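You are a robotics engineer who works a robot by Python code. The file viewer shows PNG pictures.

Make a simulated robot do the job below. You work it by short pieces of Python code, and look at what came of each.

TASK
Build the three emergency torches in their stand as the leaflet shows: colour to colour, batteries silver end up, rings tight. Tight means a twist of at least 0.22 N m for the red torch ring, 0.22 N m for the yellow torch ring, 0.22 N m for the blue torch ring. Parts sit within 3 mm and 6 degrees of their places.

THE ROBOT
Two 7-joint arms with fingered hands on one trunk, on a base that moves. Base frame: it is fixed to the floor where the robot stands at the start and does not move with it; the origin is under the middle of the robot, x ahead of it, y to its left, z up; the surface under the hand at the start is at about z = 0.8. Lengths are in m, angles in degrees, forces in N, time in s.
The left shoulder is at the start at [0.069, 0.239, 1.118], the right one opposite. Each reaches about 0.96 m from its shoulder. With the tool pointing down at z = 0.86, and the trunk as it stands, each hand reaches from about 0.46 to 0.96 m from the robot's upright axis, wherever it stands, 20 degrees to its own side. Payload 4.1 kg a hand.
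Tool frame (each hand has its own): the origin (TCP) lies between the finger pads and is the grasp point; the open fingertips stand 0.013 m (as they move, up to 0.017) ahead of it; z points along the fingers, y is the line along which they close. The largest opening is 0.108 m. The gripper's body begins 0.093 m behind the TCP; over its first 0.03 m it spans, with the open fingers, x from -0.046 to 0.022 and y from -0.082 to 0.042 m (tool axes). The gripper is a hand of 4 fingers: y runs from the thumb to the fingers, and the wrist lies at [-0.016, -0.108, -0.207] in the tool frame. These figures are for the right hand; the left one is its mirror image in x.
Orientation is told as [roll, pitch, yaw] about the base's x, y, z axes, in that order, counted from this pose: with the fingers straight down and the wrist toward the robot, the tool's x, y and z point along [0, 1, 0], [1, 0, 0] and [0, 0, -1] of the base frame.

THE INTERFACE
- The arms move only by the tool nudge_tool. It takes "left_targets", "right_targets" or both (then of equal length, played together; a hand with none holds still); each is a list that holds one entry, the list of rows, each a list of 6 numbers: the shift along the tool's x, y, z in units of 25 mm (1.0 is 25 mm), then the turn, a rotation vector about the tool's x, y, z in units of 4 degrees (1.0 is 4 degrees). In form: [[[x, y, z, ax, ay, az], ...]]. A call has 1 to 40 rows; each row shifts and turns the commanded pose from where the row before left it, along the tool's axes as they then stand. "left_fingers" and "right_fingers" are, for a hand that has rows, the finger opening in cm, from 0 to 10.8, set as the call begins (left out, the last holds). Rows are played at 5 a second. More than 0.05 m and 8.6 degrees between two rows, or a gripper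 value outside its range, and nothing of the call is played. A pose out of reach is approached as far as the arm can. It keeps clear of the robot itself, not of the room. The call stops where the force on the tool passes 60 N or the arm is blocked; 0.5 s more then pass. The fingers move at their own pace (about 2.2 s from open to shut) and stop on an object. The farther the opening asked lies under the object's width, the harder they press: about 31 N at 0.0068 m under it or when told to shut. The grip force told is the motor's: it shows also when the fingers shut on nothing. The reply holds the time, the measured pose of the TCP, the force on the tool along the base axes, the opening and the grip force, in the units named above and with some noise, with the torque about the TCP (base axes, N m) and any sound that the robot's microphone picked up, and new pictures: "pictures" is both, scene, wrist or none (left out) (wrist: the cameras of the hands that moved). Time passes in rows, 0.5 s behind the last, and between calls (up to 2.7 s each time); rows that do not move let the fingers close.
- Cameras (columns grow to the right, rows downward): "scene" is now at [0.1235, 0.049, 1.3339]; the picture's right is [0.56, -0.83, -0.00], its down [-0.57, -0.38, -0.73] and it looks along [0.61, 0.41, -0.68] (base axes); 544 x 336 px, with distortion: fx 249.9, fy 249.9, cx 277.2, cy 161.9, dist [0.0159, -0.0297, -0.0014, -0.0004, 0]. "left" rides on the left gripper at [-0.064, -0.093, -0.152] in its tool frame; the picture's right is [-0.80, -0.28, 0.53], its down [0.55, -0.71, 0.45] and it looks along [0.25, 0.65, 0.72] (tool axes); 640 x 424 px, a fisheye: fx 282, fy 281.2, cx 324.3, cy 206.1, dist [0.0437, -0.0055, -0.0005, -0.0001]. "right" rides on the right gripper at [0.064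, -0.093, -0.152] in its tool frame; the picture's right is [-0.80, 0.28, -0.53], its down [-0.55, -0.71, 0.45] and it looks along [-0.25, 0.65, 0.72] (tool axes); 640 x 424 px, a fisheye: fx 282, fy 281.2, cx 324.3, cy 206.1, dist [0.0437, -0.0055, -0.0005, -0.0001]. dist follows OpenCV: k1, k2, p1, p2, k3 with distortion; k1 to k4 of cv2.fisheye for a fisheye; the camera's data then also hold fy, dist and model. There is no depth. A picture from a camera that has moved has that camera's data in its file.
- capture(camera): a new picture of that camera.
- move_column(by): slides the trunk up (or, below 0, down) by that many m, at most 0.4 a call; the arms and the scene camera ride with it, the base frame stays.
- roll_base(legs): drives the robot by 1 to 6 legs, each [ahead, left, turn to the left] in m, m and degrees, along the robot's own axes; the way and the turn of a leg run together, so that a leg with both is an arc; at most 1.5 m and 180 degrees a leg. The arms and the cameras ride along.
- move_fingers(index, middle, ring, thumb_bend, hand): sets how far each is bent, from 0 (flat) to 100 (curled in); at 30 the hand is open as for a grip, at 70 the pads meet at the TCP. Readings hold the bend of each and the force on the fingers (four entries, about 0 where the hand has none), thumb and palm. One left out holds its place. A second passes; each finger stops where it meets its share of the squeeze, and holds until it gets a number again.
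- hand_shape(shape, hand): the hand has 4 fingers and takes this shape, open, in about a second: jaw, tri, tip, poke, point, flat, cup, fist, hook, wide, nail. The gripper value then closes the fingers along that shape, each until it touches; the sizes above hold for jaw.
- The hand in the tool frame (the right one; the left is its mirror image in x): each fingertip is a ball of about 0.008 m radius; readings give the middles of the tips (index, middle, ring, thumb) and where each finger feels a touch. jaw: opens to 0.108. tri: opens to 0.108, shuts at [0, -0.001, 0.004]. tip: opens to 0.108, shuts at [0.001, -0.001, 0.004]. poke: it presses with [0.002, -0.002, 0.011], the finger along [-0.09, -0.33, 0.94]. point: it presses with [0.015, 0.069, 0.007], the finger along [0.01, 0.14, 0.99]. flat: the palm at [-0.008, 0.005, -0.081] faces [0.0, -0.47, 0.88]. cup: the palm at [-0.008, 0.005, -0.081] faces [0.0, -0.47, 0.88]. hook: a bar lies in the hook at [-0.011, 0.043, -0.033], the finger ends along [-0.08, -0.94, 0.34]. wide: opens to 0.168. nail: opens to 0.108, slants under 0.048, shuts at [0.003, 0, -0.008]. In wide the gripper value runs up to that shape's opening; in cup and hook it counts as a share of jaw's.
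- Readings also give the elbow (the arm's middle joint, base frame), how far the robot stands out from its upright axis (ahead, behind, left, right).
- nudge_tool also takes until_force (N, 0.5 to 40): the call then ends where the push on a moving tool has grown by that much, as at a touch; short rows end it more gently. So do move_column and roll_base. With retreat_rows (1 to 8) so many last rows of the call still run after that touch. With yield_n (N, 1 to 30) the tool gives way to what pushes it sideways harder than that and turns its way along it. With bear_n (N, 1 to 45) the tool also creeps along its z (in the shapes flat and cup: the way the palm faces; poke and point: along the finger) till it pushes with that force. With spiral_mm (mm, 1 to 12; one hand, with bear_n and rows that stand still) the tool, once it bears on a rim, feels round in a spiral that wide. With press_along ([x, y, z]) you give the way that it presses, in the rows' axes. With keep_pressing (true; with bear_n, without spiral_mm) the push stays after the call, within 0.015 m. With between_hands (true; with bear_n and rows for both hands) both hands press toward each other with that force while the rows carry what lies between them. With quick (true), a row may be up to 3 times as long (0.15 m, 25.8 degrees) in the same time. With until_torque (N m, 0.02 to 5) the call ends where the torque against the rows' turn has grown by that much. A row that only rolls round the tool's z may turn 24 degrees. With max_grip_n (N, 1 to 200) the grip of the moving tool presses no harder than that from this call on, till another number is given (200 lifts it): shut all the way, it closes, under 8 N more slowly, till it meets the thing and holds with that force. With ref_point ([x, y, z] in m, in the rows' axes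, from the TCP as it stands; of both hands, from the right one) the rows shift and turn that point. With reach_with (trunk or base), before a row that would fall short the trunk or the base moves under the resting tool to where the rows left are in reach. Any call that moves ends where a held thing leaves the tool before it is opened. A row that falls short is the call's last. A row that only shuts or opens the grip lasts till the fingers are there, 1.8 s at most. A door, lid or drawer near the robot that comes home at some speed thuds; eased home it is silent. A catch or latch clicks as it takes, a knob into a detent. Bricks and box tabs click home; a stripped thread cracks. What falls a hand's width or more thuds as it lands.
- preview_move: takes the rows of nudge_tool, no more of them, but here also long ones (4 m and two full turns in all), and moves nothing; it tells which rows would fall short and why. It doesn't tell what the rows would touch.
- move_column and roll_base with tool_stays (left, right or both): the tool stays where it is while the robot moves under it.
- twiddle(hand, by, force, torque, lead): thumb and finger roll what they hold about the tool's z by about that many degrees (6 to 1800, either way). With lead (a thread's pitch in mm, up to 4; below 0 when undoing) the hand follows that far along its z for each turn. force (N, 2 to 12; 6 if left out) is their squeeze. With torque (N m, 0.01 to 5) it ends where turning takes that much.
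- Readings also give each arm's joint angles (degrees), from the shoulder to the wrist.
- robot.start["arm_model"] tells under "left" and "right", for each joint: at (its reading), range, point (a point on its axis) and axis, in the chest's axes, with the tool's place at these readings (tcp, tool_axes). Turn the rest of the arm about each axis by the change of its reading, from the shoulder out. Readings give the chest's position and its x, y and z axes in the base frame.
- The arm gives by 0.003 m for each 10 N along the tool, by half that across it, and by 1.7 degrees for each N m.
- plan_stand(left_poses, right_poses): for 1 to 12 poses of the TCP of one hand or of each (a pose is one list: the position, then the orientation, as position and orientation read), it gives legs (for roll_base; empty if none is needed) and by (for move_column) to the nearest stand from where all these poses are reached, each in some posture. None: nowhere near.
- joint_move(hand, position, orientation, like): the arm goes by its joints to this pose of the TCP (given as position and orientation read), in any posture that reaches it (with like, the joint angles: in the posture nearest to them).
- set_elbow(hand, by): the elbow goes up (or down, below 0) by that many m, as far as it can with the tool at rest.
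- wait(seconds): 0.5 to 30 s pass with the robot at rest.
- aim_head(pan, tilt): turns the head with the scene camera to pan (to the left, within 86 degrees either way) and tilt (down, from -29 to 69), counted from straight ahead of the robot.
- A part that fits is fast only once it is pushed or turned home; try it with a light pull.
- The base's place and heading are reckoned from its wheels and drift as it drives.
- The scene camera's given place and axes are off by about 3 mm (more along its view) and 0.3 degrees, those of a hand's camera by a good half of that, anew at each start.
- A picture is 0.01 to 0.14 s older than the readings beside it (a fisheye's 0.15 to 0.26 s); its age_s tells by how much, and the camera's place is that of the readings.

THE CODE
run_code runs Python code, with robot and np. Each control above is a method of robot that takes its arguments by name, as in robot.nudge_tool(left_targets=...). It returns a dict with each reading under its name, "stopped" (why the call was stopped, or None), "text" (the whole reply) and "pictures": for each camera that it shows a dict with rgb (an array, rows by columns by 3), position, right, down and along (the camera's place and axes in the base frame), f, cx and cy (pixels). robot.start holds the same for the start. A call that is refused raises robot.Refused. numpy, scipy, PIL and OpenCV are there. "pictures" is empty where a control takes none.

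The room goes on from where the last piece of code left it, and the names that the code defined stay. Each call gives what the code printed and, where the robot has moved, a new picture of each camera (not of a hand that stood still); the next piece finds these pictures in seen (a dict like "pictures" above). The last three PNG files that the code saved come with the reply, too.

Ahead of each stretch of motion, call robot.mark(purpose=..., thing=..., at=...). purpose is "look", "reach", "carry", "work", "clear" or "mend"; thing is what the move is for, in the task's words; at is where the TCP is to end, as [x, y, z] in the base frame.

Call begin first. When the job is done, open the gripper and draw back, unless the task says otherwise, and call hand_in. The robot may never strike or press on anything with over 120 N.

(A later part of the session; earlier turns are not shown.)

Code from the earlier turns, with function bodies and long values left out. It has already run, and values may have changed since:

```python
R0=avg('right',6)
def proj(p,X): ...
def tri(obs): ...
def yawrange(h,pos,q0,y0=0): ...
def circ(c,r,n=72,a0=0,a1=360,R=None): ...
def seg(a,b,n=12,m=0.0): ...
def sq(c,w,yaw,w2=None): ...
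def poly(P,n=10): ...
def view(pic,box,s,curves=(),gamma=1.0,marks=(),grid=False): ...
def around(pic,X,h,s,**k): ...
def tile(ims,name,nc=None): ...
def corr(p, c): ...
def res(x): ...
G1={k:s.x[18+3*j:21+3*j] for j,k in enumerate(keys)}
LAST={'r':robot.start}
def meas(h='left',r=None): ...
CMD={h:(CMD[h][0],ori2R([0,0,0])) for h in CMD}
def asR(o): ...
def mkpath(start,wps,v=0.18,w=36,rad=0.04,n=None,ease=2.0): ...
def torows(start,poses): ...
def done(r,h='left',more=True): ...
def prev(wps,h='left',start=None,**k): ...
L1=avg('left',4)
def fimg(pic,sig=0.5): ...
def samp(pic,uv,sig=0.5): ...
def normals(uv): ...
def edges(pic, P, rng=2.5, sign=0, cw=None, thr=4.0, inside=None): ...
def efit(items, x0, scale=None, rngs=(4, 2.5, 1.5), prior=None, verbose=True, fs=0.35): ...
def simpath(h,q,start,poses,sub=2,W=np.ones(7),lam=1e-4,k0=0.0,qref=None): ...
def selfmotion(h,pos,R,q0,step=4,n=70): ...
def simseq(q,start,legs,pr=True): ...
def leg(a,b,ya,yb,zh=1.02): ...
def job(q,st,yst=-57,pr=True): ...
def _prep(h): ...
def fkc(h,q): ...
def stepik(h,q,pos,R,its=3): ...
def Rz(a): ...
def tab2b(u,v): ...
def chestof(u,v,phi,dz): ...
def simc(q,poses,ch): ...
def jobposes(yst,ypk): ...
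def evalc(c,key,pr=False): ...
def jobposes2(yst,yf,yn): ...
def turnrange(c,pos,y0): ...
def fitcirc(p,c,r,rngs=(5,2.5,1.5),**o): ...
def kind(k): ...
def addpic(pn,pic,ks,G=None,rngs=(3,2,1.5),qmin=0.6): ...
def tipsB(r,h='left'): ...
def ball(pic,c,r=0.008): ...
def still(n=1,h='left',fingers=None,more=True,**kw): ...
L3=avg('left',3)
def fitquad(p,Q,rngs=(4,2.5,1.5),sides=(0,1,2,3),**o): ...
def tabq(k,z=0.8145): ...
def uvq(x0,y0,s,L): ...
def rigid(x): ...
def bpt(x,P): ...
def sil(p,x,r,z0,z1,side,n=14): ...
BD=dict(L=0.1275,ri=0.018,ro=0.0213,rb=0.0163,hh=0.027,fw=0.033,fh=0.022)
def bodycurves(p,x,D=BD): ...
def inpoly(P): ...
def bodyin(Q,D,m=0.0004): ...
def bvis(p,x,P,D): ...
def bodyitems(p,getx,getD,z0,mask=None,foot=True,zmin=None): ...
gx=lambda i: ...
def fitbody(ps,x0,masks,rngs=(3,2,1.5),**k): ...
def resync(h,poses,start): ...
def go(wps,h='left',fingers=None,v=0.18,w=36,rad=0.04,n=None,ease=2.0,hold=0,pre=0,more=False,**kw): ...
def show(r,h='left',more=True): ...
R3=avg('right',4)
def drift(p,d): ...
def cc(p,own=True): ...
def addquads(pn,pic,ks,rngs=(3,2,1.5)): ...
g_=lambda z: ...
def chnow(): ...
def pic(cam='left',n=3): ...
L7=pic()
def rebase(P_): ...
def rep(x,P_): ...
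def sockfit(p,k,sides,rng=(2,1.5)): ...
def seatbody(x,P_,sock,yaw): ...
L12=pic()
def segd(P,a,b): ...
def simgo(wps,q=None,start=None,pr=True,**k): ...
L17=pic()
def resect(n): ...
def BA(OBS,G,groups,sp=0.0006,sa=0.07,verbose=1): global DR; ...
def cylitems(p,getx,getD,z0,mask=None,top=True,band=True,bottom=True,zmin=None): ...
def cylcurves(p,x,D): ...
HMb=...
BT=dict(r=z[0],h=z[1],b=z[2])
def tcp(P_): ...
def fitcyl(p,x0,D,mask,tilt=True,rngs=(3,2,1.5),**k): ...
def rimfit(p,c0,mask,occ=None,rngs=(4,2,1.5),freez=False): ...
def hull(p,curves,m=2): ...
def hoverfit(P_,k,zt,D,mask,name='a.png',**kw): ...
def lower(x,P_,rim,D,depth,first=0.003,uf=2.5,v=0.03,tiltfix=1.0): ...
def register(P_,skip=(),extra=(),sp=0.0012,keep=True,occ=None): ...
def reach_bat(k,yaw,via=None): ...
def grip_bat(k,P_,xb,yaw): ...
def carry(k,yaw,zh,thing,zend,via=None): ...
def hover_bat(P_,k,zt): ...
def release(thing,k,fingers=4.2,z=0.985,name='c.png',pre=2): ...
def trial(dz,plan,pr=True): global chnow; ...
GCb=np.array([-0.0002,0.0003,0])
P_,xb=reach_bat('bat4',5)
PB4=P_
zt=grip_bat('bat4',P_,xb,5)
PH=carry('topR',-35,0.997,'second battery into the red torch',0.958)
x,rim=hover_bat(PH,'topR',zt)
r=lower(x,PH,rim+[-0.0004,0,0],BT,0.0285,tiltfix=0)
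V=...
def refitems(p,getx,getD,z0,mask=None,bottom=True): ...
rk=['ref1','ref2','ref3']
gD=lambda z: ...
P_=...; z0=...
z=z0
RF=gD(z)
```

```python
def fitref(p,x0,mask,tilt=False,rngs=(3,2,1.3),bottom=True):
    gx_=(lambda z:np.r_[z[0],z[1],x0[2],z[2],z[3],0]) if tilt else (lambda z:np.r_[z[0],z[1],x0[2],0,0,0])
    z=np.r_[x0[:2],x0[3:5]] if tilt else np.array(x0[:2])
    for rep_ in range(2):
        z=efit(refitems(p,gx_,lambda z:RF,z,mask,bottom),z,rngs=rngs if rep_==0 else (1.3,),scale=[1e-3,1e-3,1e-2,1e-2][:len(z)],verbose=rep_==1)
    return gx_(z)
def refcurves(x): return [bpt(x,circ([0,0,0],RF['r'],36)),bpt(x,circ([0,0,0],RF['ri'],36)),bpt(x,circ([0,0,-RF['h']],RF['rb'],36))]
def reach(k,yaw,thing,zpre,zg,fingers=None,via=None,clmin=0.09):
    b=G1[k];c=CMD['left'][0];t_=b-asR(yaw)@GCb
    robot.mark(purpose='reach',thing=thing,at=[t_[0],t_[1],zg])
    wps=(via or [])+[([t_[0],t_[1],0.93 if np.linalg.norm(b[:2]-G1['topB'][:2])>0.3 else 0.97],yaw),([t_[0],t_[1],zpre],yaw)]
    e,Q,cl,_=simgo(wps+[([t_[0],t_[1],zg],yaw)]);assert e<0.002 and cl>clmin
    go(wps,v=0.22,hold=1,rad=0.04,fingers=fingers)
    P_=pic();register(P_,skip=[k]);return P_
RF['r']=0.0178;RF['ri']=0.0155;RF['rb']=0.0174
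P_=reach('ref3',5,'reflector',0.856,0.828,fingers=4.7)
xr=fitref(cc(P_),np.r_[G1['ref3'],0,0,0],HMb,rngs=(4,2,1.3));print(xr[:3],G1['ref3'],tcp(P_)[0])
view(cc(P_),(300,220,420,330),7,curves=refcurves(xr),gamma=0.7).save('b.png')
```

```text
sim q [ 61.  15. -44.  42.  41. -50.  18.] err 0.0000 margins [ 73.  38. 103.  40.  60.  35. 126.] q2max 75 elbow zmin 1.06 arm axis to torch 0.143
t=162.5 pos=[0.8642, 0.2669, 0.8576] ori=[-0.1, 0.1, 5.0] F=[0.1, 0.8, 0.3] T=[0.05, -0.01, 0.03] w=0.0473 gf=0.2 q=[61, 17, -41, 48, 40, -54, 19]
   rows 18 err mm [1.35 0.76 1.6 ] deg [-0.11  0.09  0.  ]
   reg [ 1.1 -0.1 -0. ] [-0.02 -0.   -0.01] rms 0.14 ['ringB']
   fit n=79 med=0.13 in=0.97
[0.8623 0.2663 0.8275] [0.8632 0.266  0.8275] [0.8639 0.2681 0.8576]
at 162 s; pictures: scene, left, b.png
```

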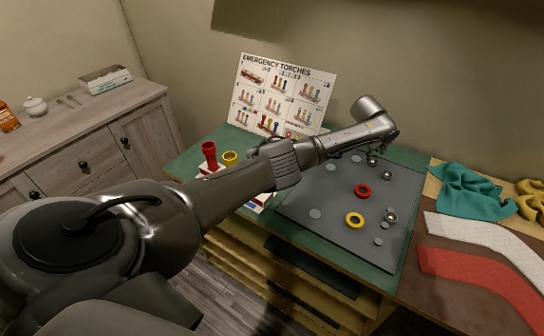

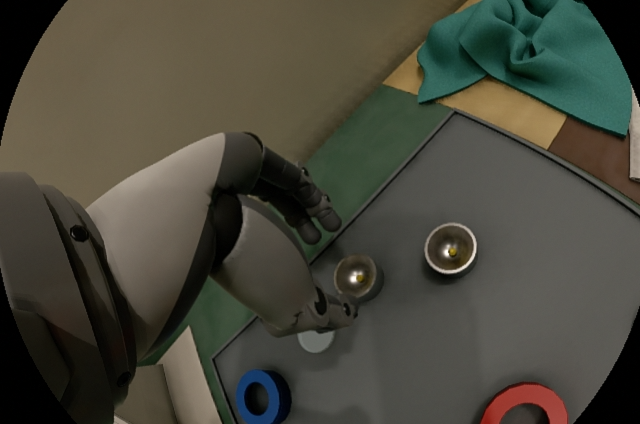

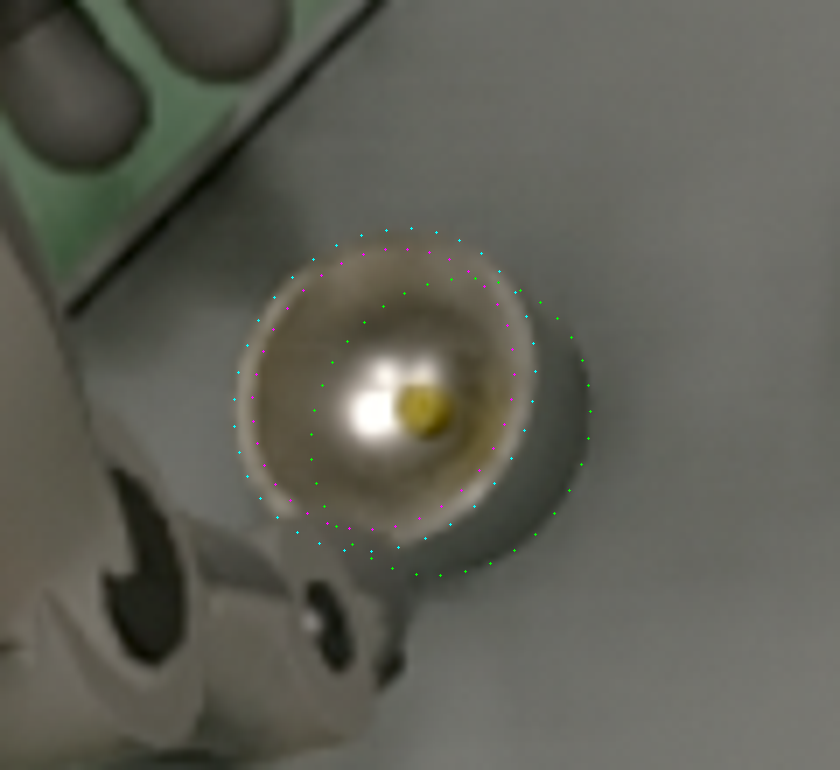

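```python
def grip(P_,xy,yaw,zg,force,n=2):
    rebase(P_);t_=np.r_[xy[:2],0]-asR(yaw)@GCb;z0_=CMD['left'][0][2]
    go([([t_[0],t_[1],z0_-0.012],yaw),([t_[0],t_[1],zg],yaw)],v=0.07,rad=0.006)
    r=still(n,fingers=0,max_grip_n=force);return r
r=grip(P_,xr,5,0.828,7)
PG=pic();register(PG,keep=False);pp,RR=tcp(PG);print(pp)
p=cc(PG);T=np.array(r['left_fingertips'])@RR.T+pp
view(p,(290,210,390,310),9,curves=refcurves(xr)+[ball(p,T[0]),ball(p,T[1]),ball(p,T[3])],gamma=0.7,grid=True).save('a.png')
```

```text
t=163.9 pos=[0.8634, 0.2656, 0.8279] ori=[0.2, -0.1, 5.0] F=[-0.1, 0.2, 0.1] T=[0.04, 0.01, 0.0] w=0.0473 gf=0.1 q=[60, 15, -42, 44, 39, -51, 18]
   rows 5 err mm [ 1.41 -0.83 -0.1 ] deg [ 0.21 -0.08  0.  ]
t=165.4 pos=[0.8634, 0.2656, 0.8275] ori=[0.2, -0.1, 5.0] F=[0.5, 0.7, -0.1] T=[-0.04, 0.0, 0.01] w=0.03 gf=6.8 q=[60, 15, -42, 44, 39, -50, 18]
   ff [2.9, 2.8, 0.0, 0.1, 5.8, 0.0] tips [[-0.0093, 0.0211, 0.0043], [0.0091, 0.0209, 0.0036], [0.0269, -0.008, -0.0641], [0.0027, -0.0239, 0.0032]] touch [[-0.0065, 0.0151, 0.004], [0.0065, 0.0152, 0.0036], None, [0.0016, -0.0187, 0.0025]]
   extra {'left_mean force': [-0.08, 0.03, -0.06]}
   reg [0.  0.7 0.9] [ 0.    0.02 -0.01] rms 0.13 ['ringB']
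[0.8616 0.2653 0.8297]
at 165 s; pictures: scene, left, a.png
```

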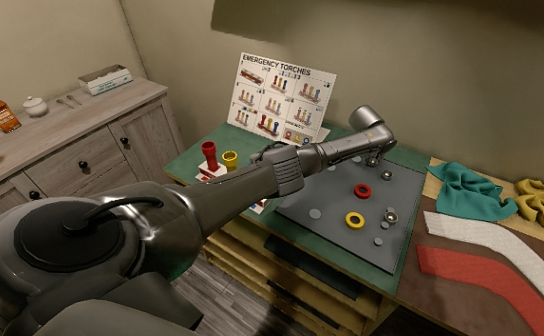

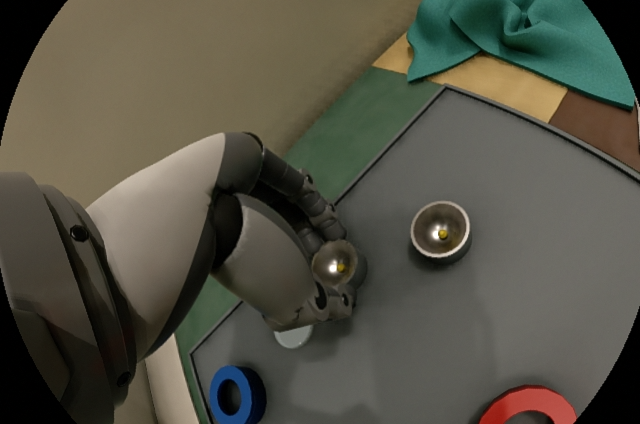

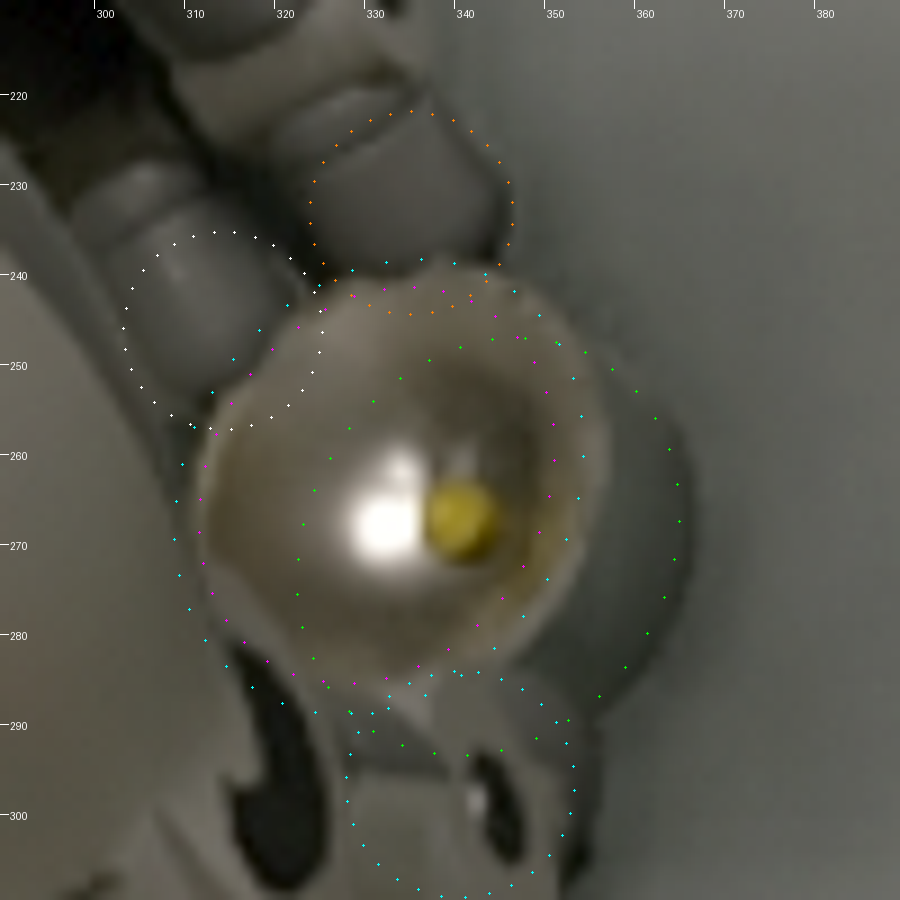

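```python
def circum(r):
    T=np.array(r['left_fingertips'])[[0,1,3],:2];A=T[1:]-T[0];b=((T[1:]**2).sum(1)-(T[0]**2).sum())/2;c=np.linalg.solve(A,b);return c,np.linalg.norm(T[0]-c)
HMr=inpoly([(0,0),(240,100),(320,170),(348,230),(345,240),(336,243),(324,245),(313,258),(311,270),(322,282),(334,284),(345,279),(356,289),(358,305),(350,320),(270,340),(0,424)])
print(circum(r))
p2=cc(PG);print('ref2 seen',fitref(p2,np.r_[G1['ref2'],0,0,0],None)[:3],fitref(cc(P_),np.r_[G1['ref2'],0,0,0],None)[:3],G1['ref2'])
for zt in (0.001,0,-0.001,-0.002,-0.003):
    x=fitref(p2,np.r_[pp+RR@np.array([-0.001,0,-zt]),0,0,0],HMr,rngs=(4,2,1.3));print(zt,RR.T@(x[:3]-pp))
```

```text
(array([-0.0003, -0.0006]), np.float64(0.02348759496757247))
   fit n=114 med=0.39 in=0.68
   fit n=116 med=0.17 in=0.97
ref2 seen [0.8492 0.1931 0.8275] [0.8487 0.1953 0.8275] [0.8489 0.1944 0.8275]
   fit n=46 med=0.19 in=0.83
0.001 [-0.0015 -0.002  -0.001 ]
   fit n=48 med=0.24 in=0.81
0 [-0.0012 -0.0015 -0.    ]
   fit n=49 med=0.22 in=0.78
-0.001 [-0.0009 -0.001   0.001 ]
   fit n=49 med=0.24 in=0.78
-0.002 [-0.0007 -0.0004  0.002 ]
   fit n=50 med=0.24 in=0.76
-0.003 [-0.0004  0.0001  0.003 ]
at 165 s; pictures: none, as the robot has not moved
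```

```python
def hover_ref(P_,k,name='a.png'):
    occ=inpoly([(320,235),(400,235),(420,320),(320,320)])
    register(P_,skip=[k],keep=False,occ=occ)
    cxy=circum(LAST['r'])[0]+[-0.0006,0.0002]
    for it in range(2):
        p=cc(P_);pp,RR=tcp(P_);zt=0.0015
        x=fitref(p,np.r_[pp+RR@np.r_[cxy,zt],0,0,0],HMr,rngs=(4,2,1.3))
        d=p['position']-x[:3];d/=d[2];dt=RR.T@d;xt=RR.T@(x[:3]-pp)
        s=((cxy-xt[:2])@dt[:2])/(dt[:2]@dt[:2]);x[:3]+=d*s
        x=fitref(p,x,HMr,rngs=(1.5,))
        c=rimfit(p,G1[k],HMr,hull(p,refcurves(x),1.5),rngs=(2.5,1.5))
        if it==0: register(P_,skip=[k],extra=[(k,proj(p,c)[0])],occ=occ)
    bot=bpt(x,[0,0,-RF['h']])
    print('   tcp',pp,'top in tool',RR.T@(x[:3]-pp),'tips say',cxy,'bottom',bot,'rim',c,'map',G1[k],'shift mm',((c-bot)[:2]*1e3).round(2))
    view(p,(295,215,415,325),8,curves=refcurves(x)+[circ(c,BD['ri']),circ(c,BD['ro'])],gamma=0.7).save(name)
    return x,c
rebase(PG)
PH=carry('topB',-45,0.968,'reflector into the blue torch',0.957)
x,rim=hover_ref(PH,'topB')
```

```text
sim q [ 12.  67.  -1. 119.  95. -78. -32.] err 0.0001 margins [ 78.  39. 105.  25.  68.  36. 140.] q2max 68 elbow zmin 1.06 arm axis to torch 0.149
t=170.2 pos=[0.4404, 0.3874, 0.9646] ori=[0.1, -0.4, -45.1] F=[0.3, 0.1, 0.4] T=[-0.02, -0.01, 0.04] w=0.0286 gf=7.0 q=[12, 69, -3, 119, 96, -76, -32]
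   ff [3.1, 3.1, 0.0, 0.0, 5.9, 0.0] tips [[-0.009, 0.02, 0.0041], [0.0091, 0.0197, 0.0048], [0.0272, -0.0033, -0.0711], [0.0024, -0.0248, 0.0028]] touch [[-0.0073, 0.0151, 0.0042], [0.0076, 0.0152, 0.0035], None, [0.0014, -0.0184, 0.0036]]
   rows 18 err mm [ 2.23  2.   -3.4 ] deg [-0.21 -0.35 -0.1 ]
   reg [-0.8 -0.7 -0.5] [ 0.01 -0.04 -0.  ] rms 0.46 ['lens1', 'ringY', 'tB', 'tY']
   fit n=45 med=0.24 in=0.89
   fit n=46 med=0.25 in=0.87
   fit n=44 med=0.13 in=1.00
   reg [-0.9 -0.9 -0.6] [ 0.01 -0.01 -0.03] rms 0.47 ['lens1', 'ringY', 'tB', 'tY', 'topB']
   fit n=45 med=0.24 in=0.89
   fit n=46 med=0.26 in=0.87
   fit n=44 med=0.14 in=1.00
   tcp [0.4382 0.3865 0.9645] top in tool [-0.0012 -0.0012  0.0006] tips say [-0.0009 -0.0014] bottom [0.4365 0.3865 0.9468] rim [0.4384 0.3852 0.9437] map [0.4382 0.385  0.9437] shift mm [ 1.88 -1.33]
at 170 s; pictures: scene, left, a.png
```

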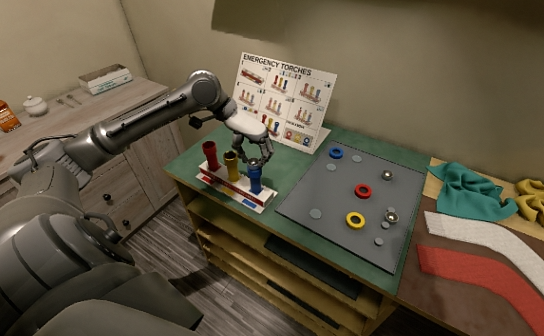

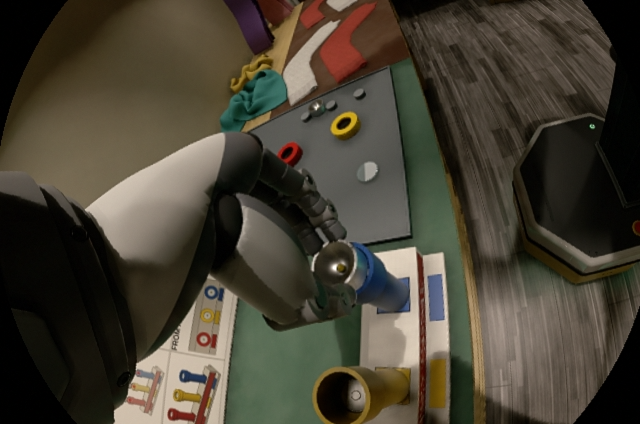

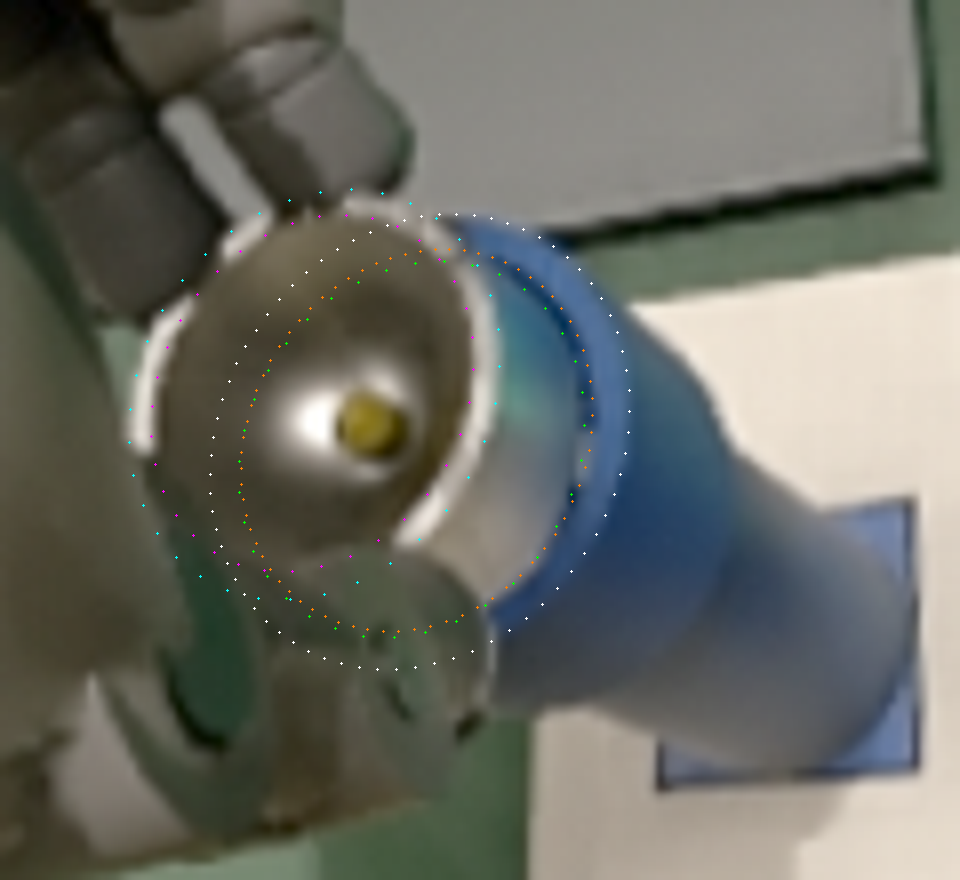

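```python
r=lower(x,PH,rim,RF,0.0048,first=0.002,uf=2,v=0.012,tiltfix=0)
PX=pic();x,rim=hover_ref(PX,'topB')
```

```text
t=171.7 pos=[0.4413, 0.3862, 0.958] ori=[0.1, -0.4, -45.1] F=[0.3, -0.4, -0.2] T=[0.04, 0.0, 0.01] w=0.0292 gf=6.8 q=[12, 68, -4, 118, 95, -75, -32]
   rows 5 err mm [1.21 1.01 1.44] deg [-0.04 -0.04  0.04]
   depth reached mm 3.4
   reg [ 0.1 -0.5 -0.5] [-0.01 -0.01 -0.01] rms 0.60 ['lens1', 'ringY', 'tB', 'tY']
   fit n=53 med=0.36 in=0.75
   fit n=48 med=0.26 in=0.85
   fit n=35 med=0.07 in=0.97
   reg [-0.1 -1.  -0.7] [ 0.01  0.03 -0.05] rms 0.70 ['lens1', 'ringY', 'tB', 'tY', 'topB']
   fit n=53 med=0.35 in=0.75
   fit n=48 med=0.26 in=0.85
   fit n=35 med=0.08 in=0.97
   tcp [0.4406 0.3851 0.957 ] top in tool [-0.0009 -0.0012  0.0007] tips say [-0.0007 -0.0014] bottom [0.4391 0.3853 0.9392] rim [0.4385 0.3854 0.9437] map [0.4382 0.385  0.9437] shift mm [-0.51  0.04]
at 172 s; pictures: scene, left, a.png
```

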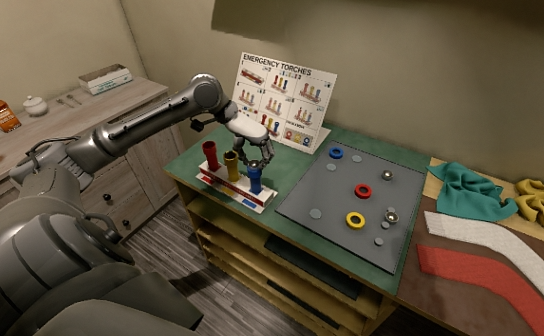

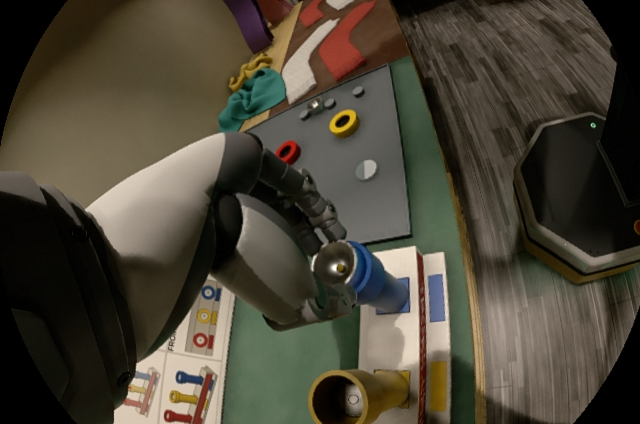

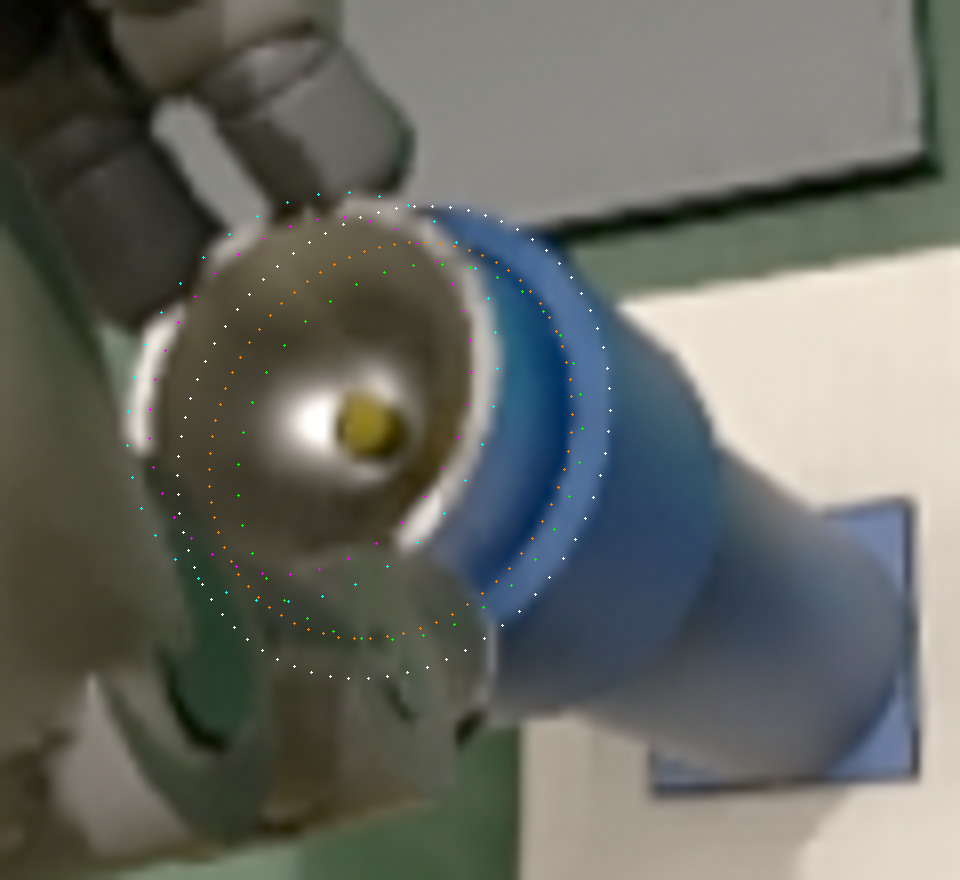

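```python
rebase(PX)
PB3=release('reflector in the blue torch','topB',fingers=4.7)
register(PB3,skip=['topB'],keep=False,sp=0.003)
p=cc(PB3);c=rimfit(p,G1['topB'],HMb)
around(p,c,40,10,gamma=0.6,curves=[circ(c-[0,0,0.006],0.0168,24),circ(c,0.018,24)]).save('c.png')
```

```text
t=174.1 pos=[0.4399, 0.3852, 0.9849] ori=[0.2, -0.4, -45.1] F=[-0.1, 0.4, -0.1] T=[0.02, 0.01, 0.01] w=0.0473 gf=0.2 q=[14, 70, -2, 119, 98, -76, -31]
   rows 5 err mm [-0.69  0.1  -0.1 ] deg [ 0.01 -0.08  0.06]
   reg [-0.8 -0.3 -3. ] [ 0.01 -0.02 -0.01] rms 0.56 ['lens1', 'ringY', 'tB', 'tY']
   fit n=129 med=0.17 in=0.80
at 174 s; pictures: scene, left, c.png
```

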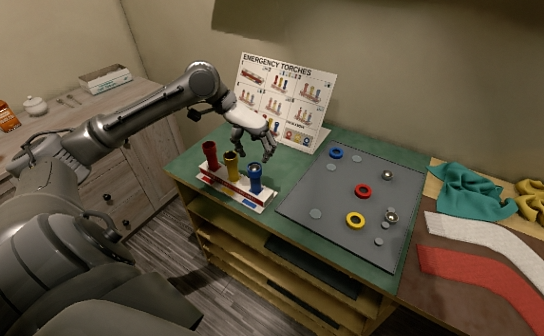

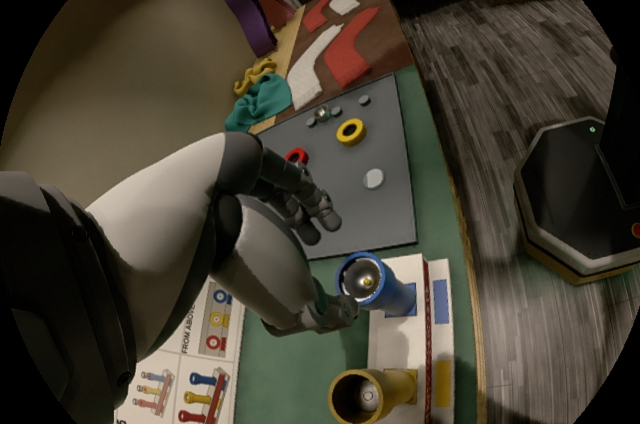

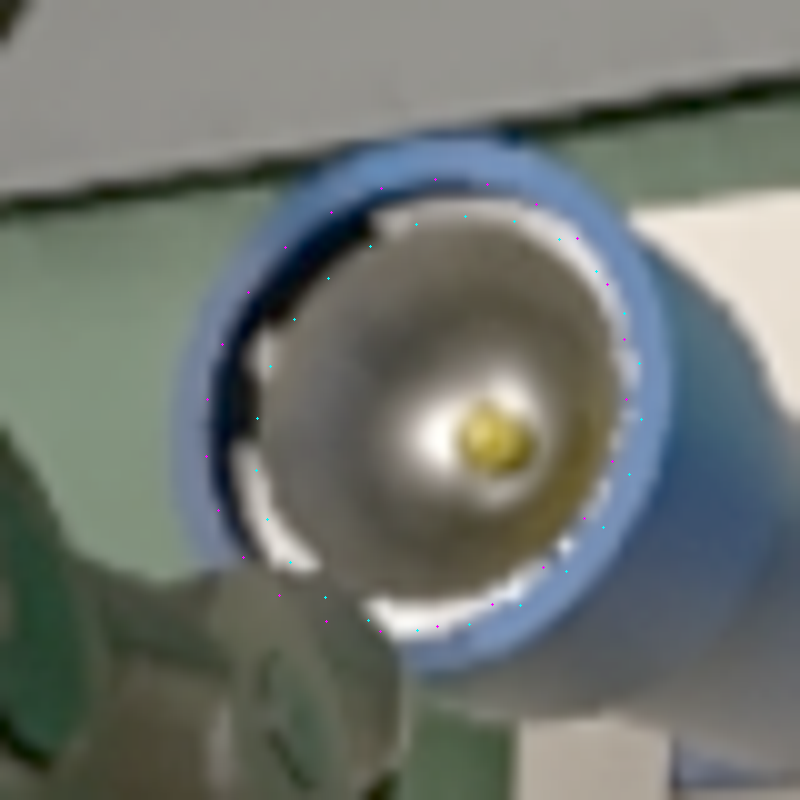

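```python
def fetch_ref(k,yaw,kt,ys,thing):
    P_=reach(k,yaw,'reflector',0.856,0.828)
    xr=fitref(cc(P_),np.r_[G1[k],0,0,0],HMb,rngs=(4,2,1.3));print(xr[:3],G1[k],tcp(P_)[0])
    view(cc(P_),(300,220,420,330),4,curves=refcurves(xr),gamma=0.7).save('b.png')
    assert np.linalg.norm(xr[:2]-G1[k][:2])<0.003
    r=grip(P_,xr,yaw,0.8274,7);assert 0.026<r['left_grip_width']<0.034
    PH=carry(kt,ys,0.970,thing,0.957)
    return (PH,)+hover_ref(PH,kt)
PH,x,rim=fetch_ref('ref2',5,'topY',-40,'reflector into the yellow torch')
```

```text
sim q [ 56.  15. -46.  56.  32. -57.  30.] err 0.0000 margins [ 81.  38. 101.  25.  67.  39. 140.] q2max 70 elbow zmin 1.04 arm axis to torch 0.139
t=177.9 pos=[0.8494, 0.1961, 0.8546] ori=[0.1, 0.2, 5.0] F=[0.3, 0.1, 0.0] T=[-0.01, 0.02, 0.01] w=0.0473 gf=0.0 q=[56, 15, -43, 60, 31, -61, 30]
   rows 15 err mm [ 0.79  1.49 -1.4 ] deg [ 0.08  0.21 -0.  ]
   fit n=93 med=0.20 in=0.92
[0.8488 0.1941 0.8275] [0.8489 0.1944 0.8275] [0.8485 0.1956 0.8545]
t=179.2 pos=[0.8505, 0.1953, 0.8271] ori=[0.0, 0.2, 5.0] F=[-0.4, 0.4, -0.3] T=[-0.01, -0.02, 0.01] w=0.0473 gf=0.0 q=[56, 14, -44, 56, 30, -57, 29]
   rows 4 err mm [ 2.07  1.   -0.3 ] deg [-0.02  0.2   0.  ]
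t=180.9 pos=[0.8505, 0.1954, 0.8274] ori=[0.0, 0.2, 5.0] F=[0.5, -0.2, 0.3] T=[-0.01, -0.01, -0.01] w=0.0282 gf=6.7 q=[56, 14, -44, 56, 30, -57, 29]
   ff [3.9, 3.1, 0.0, 0.0, 6.5, 0.0] tips [[-0.0096, 0.0202, 0.0046], [0.0085, 0.0211, 0.0041], [0.0272, -0.0077, -0.0655], [0.001, -0.0237, 0.0028]] touch [[-0.0084, 0.0157, 0.0052], [0.0056, 0.0162, 0.0049], None, [-0.0006, -0.0179, 0.0033]]
   extra {'left_mean force': [0.27, -0.12, -0.05]}
   sim q [  7.  69.   7. 109.  99. -81. -40.] err 0.0000 margins [ 73.  38. 104.  30.  65.  34. 132.] q2max 70 elbow zmin 1.04 arm axis to torch 0.143
t=186.1 pos=[0.4081, 0.4691, 0.9721] ori=[0.2, 0.4, -40.2] F=[0.2, 0.0, -0.1] T=[-0.03, 0.01, 0.03] w=0.028 gf=6.9 q=[8, 70, 6, 109, 99, -80, -40]
   ff [3.6, 3.1, 0.1, 0.1, 5.9, 0.1] tips [[-0.0096, 0.0202, 0.0046], [0.0094, 0.0201, 0.0042], [0.0272, -0.0034, -0.071], [0.002, -0.0241, 0.0027]] touch [[-0.0074, 0.0161, 0.0056], [0.0056, 0.0163, 0.0031], None, [0.0001, -0.0186, 0.0032]]
   rows 20 err mm [ 1.89 -0.1   2.1 ] deg [ 0.41  0.18 -0.2 ]
   reg [ 0.9 -0.3 -0.2] [ 0.05  0.03 -0.05] rms 0.57 ['lens1', 'ringY', 'tB', 'tR', 'tY', 'topB']
   fit n=44 med=0.33 in=0.86
   fit n=45 med=0.30 in=0.84
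   fit n=62 med=0.10 in=0.87
   reg [ 1.  -0.5 -0. ] [ 0.07  0.02 -0.06] rms 0.56 ['lens1', 'ringY', 'tB', 'tR', 'tY', 'topB', 'topY']
   fit n=44 med=0.32 in=0.86
   fit n=45 med=0.30 in=0.84
   fit n=62 med=0.10 in=0.87
   tcp [0.4067 0.4697 0.9721] top in tool [-0.0016 -0.0003  0.0019] tips say [-0.0008 -0.0008] bottom [0.4054 0.4686 0.9531] rim [0.4061 0.469  0.9437] map [0.4063 0.4689 0.9437] shift mm [0.69 0.35]
at 186 s; pictures: scene, left, b.png, a.png
```

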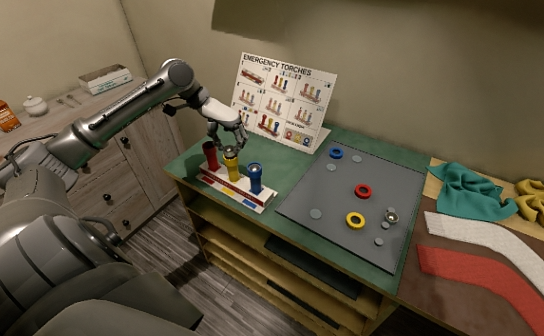

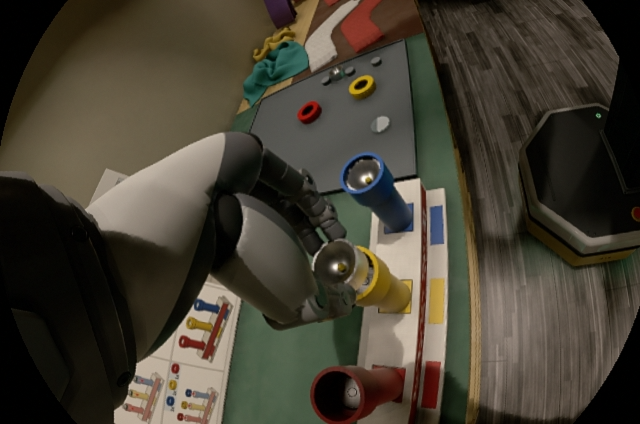

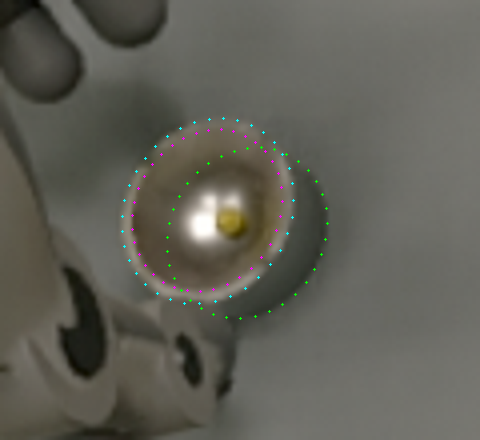

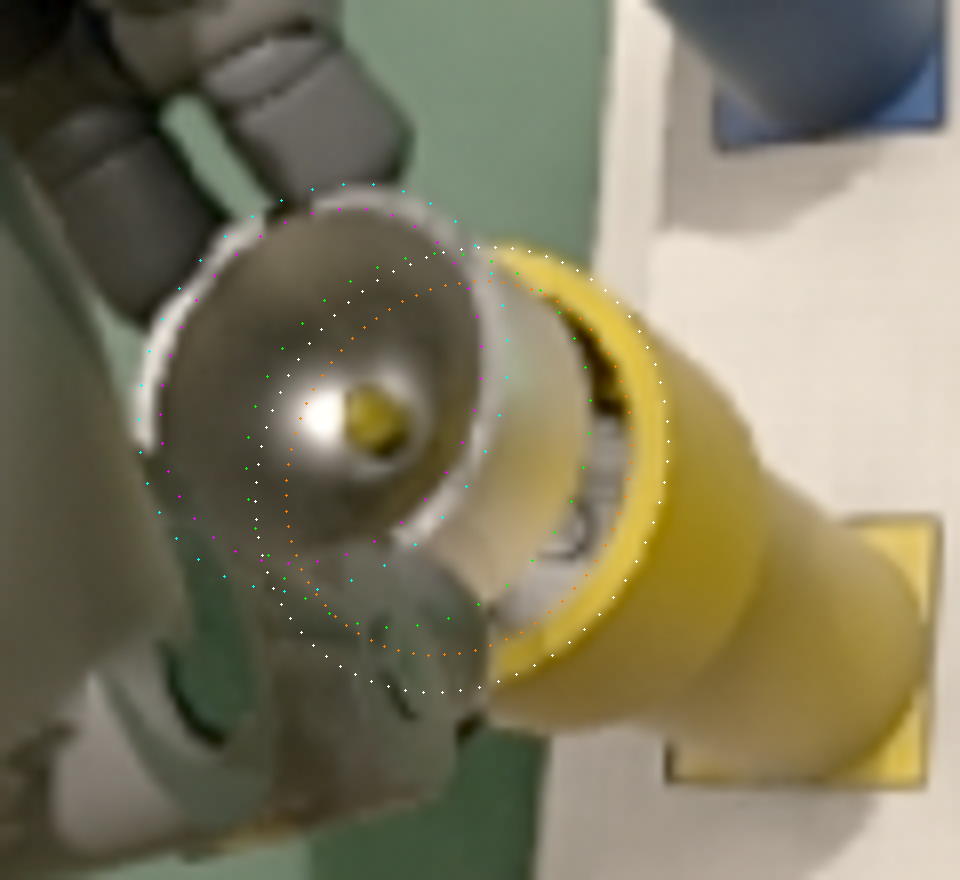

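```python
r=lower(x,PH,rim+[0.0004,0,0],RF,0.0057,first=0.004,uf=2,v=0.016,tiltfix=0)
PX=pic();x,rim=hover_ref(PX,'topY')
```

```text
t=187.8 pos=[0.4085, 0.4713, 0.9562] ori=[0.2, 0.4, -40.2] F=[0.2, -1.5, -0.2] T=[0.01, 0.01, 0.06] w=0.0277 gf=6.9 q=[7, 69, 5, 108, 98, -79, -41]
   rows 6 err mm [ 0.7   1.28 -0.71] deg [ 0.12 -0.01  0.01]
   depth reached mm 6.4
   reg [ 0.1 -0.6 -0.3] [ 0.05  0.01 -0.04] rms 0.53 ['lens1', 'ringY', 'tB', 'tR', 'tY', 'topB']
   fit n=40 med=0.27 in=0.78
   fit n=41 med=0.28 in=0.78
   fit n=33 med=0.09 in=0.94
   reg [ 0.2 -0.9 -0.1] [ 0.09  0.01 -0.06] rms 0.61 ['lens1', 'ringY', 'tB', 'tR', 'tY', 'topB', 'topY']
   fit n=40 med=0.27 in=0.78
   fit n=41 med=0.28 in=0.78
   fit n=33 med=0.08 in=0.97
   tcp [0.4077 0.4702 0.9563] top in tool [-0.0013  0.      0.0023] tips say [-0.0002 -0.0007] bottom [0.4069 0.4692 0.937 ] rim [0.406  0.4693 0.9437] map [0.4063 0.4689 0.9437] shift mm [-0.85  0.12]
at 188 s; pictures: scene, left, a.png
```

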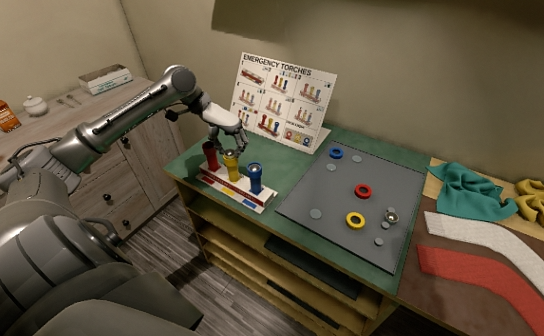

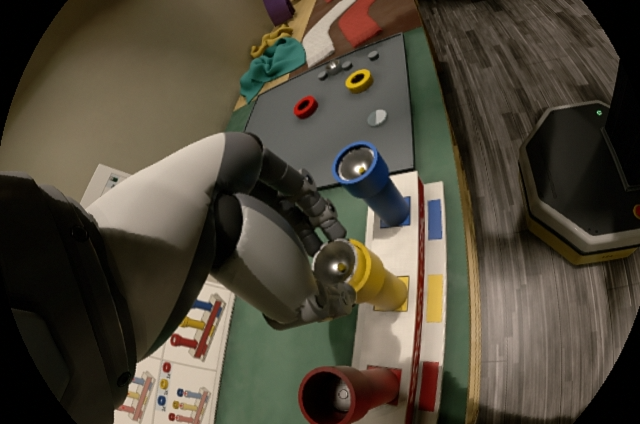

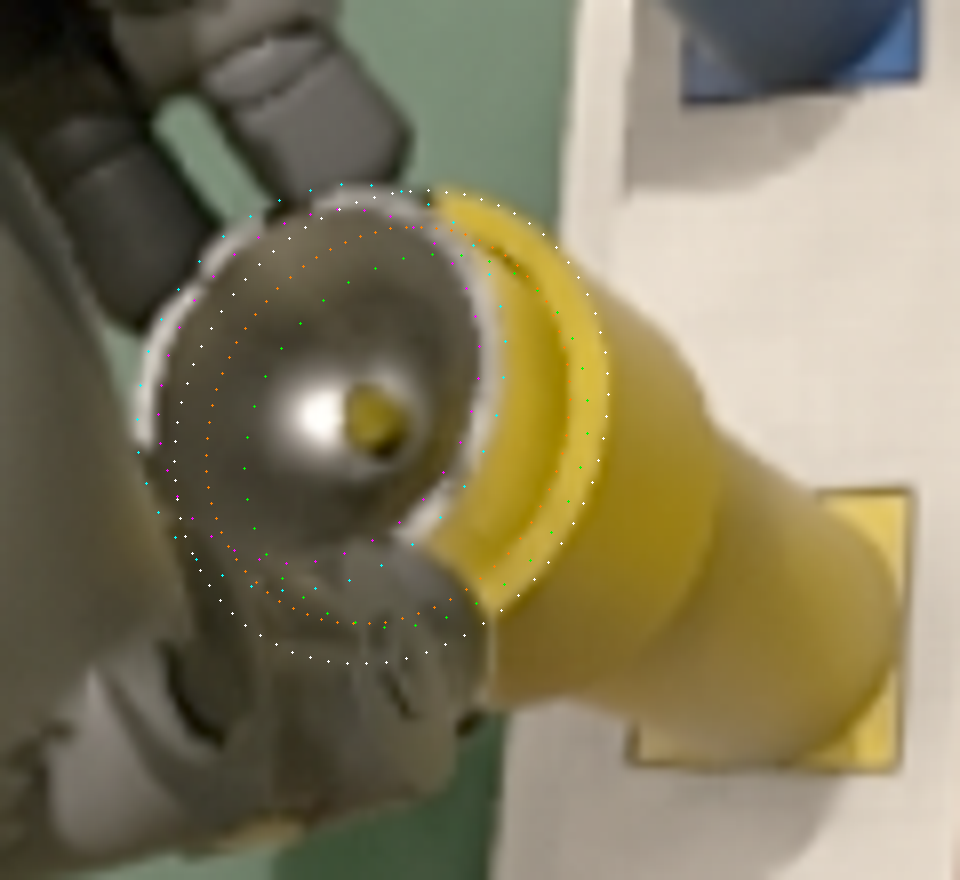

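```python
rebase(PX)
PY3=release('reflector in the yellow torch','topY',fingers=4.7)
PH,x,rim=fetch_ref('ref1',-50,'topR',-38,'reflector into the red torch')
```

```text
t=190.3 pos=[0.4091, 0.4701, 0.9843] ori=[0.2, 0.3, -40.2] F=[-0.4, 0.7, 0.3] T=[0.02, 0.04, -0.03] w=0.0452 gf=0.0 q=[8, 71, 7, 109, 100, -81, -39]
   rows 5 err mm [ 1.41 -0.14 -0.7 ] deg [ 0.05 -0.11 -0.01]
   sim q [ 46.  23. -45.  89.  59. -67. -17.] err 0.0000 margins [ 76.  46. 102.  27.  65.  34. 134.] q2max 71 elbow zmin 1.00 arm axis to torch 0.140
t=194.3 pos=[0.7134, 0.0791, 0.8591] ori=[-0.2, -0.3, -49.9] F=[0.4, 0.2, -0.9] T=[-0.01, 0.01, -0.01] w=0.0452 gf=0.1 q=[47, 24, -44, 92, 60, -69, -15]
   rows 16 err mm [ 1.27 -0.21  3.1 ] deg [-0.36 -0.04  0.1 ]
   reg [ 0.3 -0.   0. ] [-0.  0. -0.] rms 0.03 ['ringY']
   fit n=78 med=0.20 in=0.87
[0.712  0.0789 0.8275] [0.7122 0.0789 0.8275] [0.7125 0.0781 0.858 ]
t=195.8 pos=[0.7137, 0.081, 0.8276] ori=[0.3, -0.1, -49.9] F=[0.1, -0.3, 0.1] T=[0.0, 0.01, 0.0] w=0.0452 gf=0.0 q=[45, 24, -45, 89, 59, -66, -17]
   rows 5 err mm [1.75 1.74 0.2 ] deg [ 0.12 -0.29  0.1 ]
t=197.5 pos=[0.7121, 0.0806, 0.8269] ori=[0.3, -0.1, -49.9] F=[-0.2, -0.2, 0.1] T=[-0.01, -0.01, -0.01] w=0.0272 gf=5.1 q=[45, 24, -45, 89, 59, -66, -17]
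   ff [3.4, 1.7, 0.0, 0.0, 5.1, 0.1] tips [[-0.0096, 0.022, 0.005], [0.0104, 0.0217, 0.0035], [0.0267, -0.0072, -0.066], [0.0025, -0.0252, 0.0029]] touch [[-0.0081, 0.0159, 0.0055], [0.0061, 0.0158, 0.0042], None, [0.0003, -0.0186, 0.0031]]
   extra {'left_mean force': [-0.03, 0.04, -0.05]}
   sim q [  7.  73.   9.  94. 103. -84. -52.] err 0.0000 margins [ 73.  47. 103.  28.  60.  31. 120.] q2max 74 elbow zmin 1.00 arm axis to torch 0.139
t=202.9 pos=[0.3762, 0.5551, 0.9708] ori=[0.1, 0.0, -38.1] F=[-0.2, -0.1, -0.8] T=[-0.01, 0.01, 0.01] w=0.0281 gf=7.2 q=[8, 72, 10, 95, 102, -85, -52]
   ff [4.8, 2.6, 0.0, 0.0, 6.9, 0.0] tips [[-0.0096, 0.022, 0.005], [0.01, 0.0196, 0.0046], [0.0272, -0.0035, -0.0704], [0.0023, -0.0241, 0.0032]] touch [[-0.0085, 0.0157, 0.0046], [0.0061, 0.0155, 0.0047], None, [0.0002, -0.0182, 0.004]]
   rows 21 err mm [1.95 1.53 0.8 ] deg [ 0.08 -0.06 -0.1 ]
   reg [ 0.1 -1.1  0.3] [ 0.04 -0.01  0.01] rms 0.53 ['ringY', 'tB', 'tR', 'tY', 'topY']
   fit n=44 med=0.28 in=0.82
   fit n=41 med=0.26 in=0.88
   fit n=56 med=0.08 in=0.84
   reg [ 0.1 -0.9  0.4] [ 0.03 -0.01  0.02] rms 0.55 ['ringY', 'tB', 'tR', 'tY', 'topR', 'topY']
   fit n=44 med=0.28 in=0.82
   fit n=41 med=0.25 in=0.90
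   fit n=56 med=0.08 in=0.84
   tcp [0.3746 0.5542 0.9713] top in tool [-0.0017 -0.0011 -0.0009] tips say [-0.003  -0.0005] bottom [0.3727 0.5536 0.9551] rim [0.3744 0.5531 0.9437] map [0.3744 0.5532 0.9437] shift mm [ 1.71 -0.54]
at 203 s; pictures: scene, left, c.png, b.png, a.png
```

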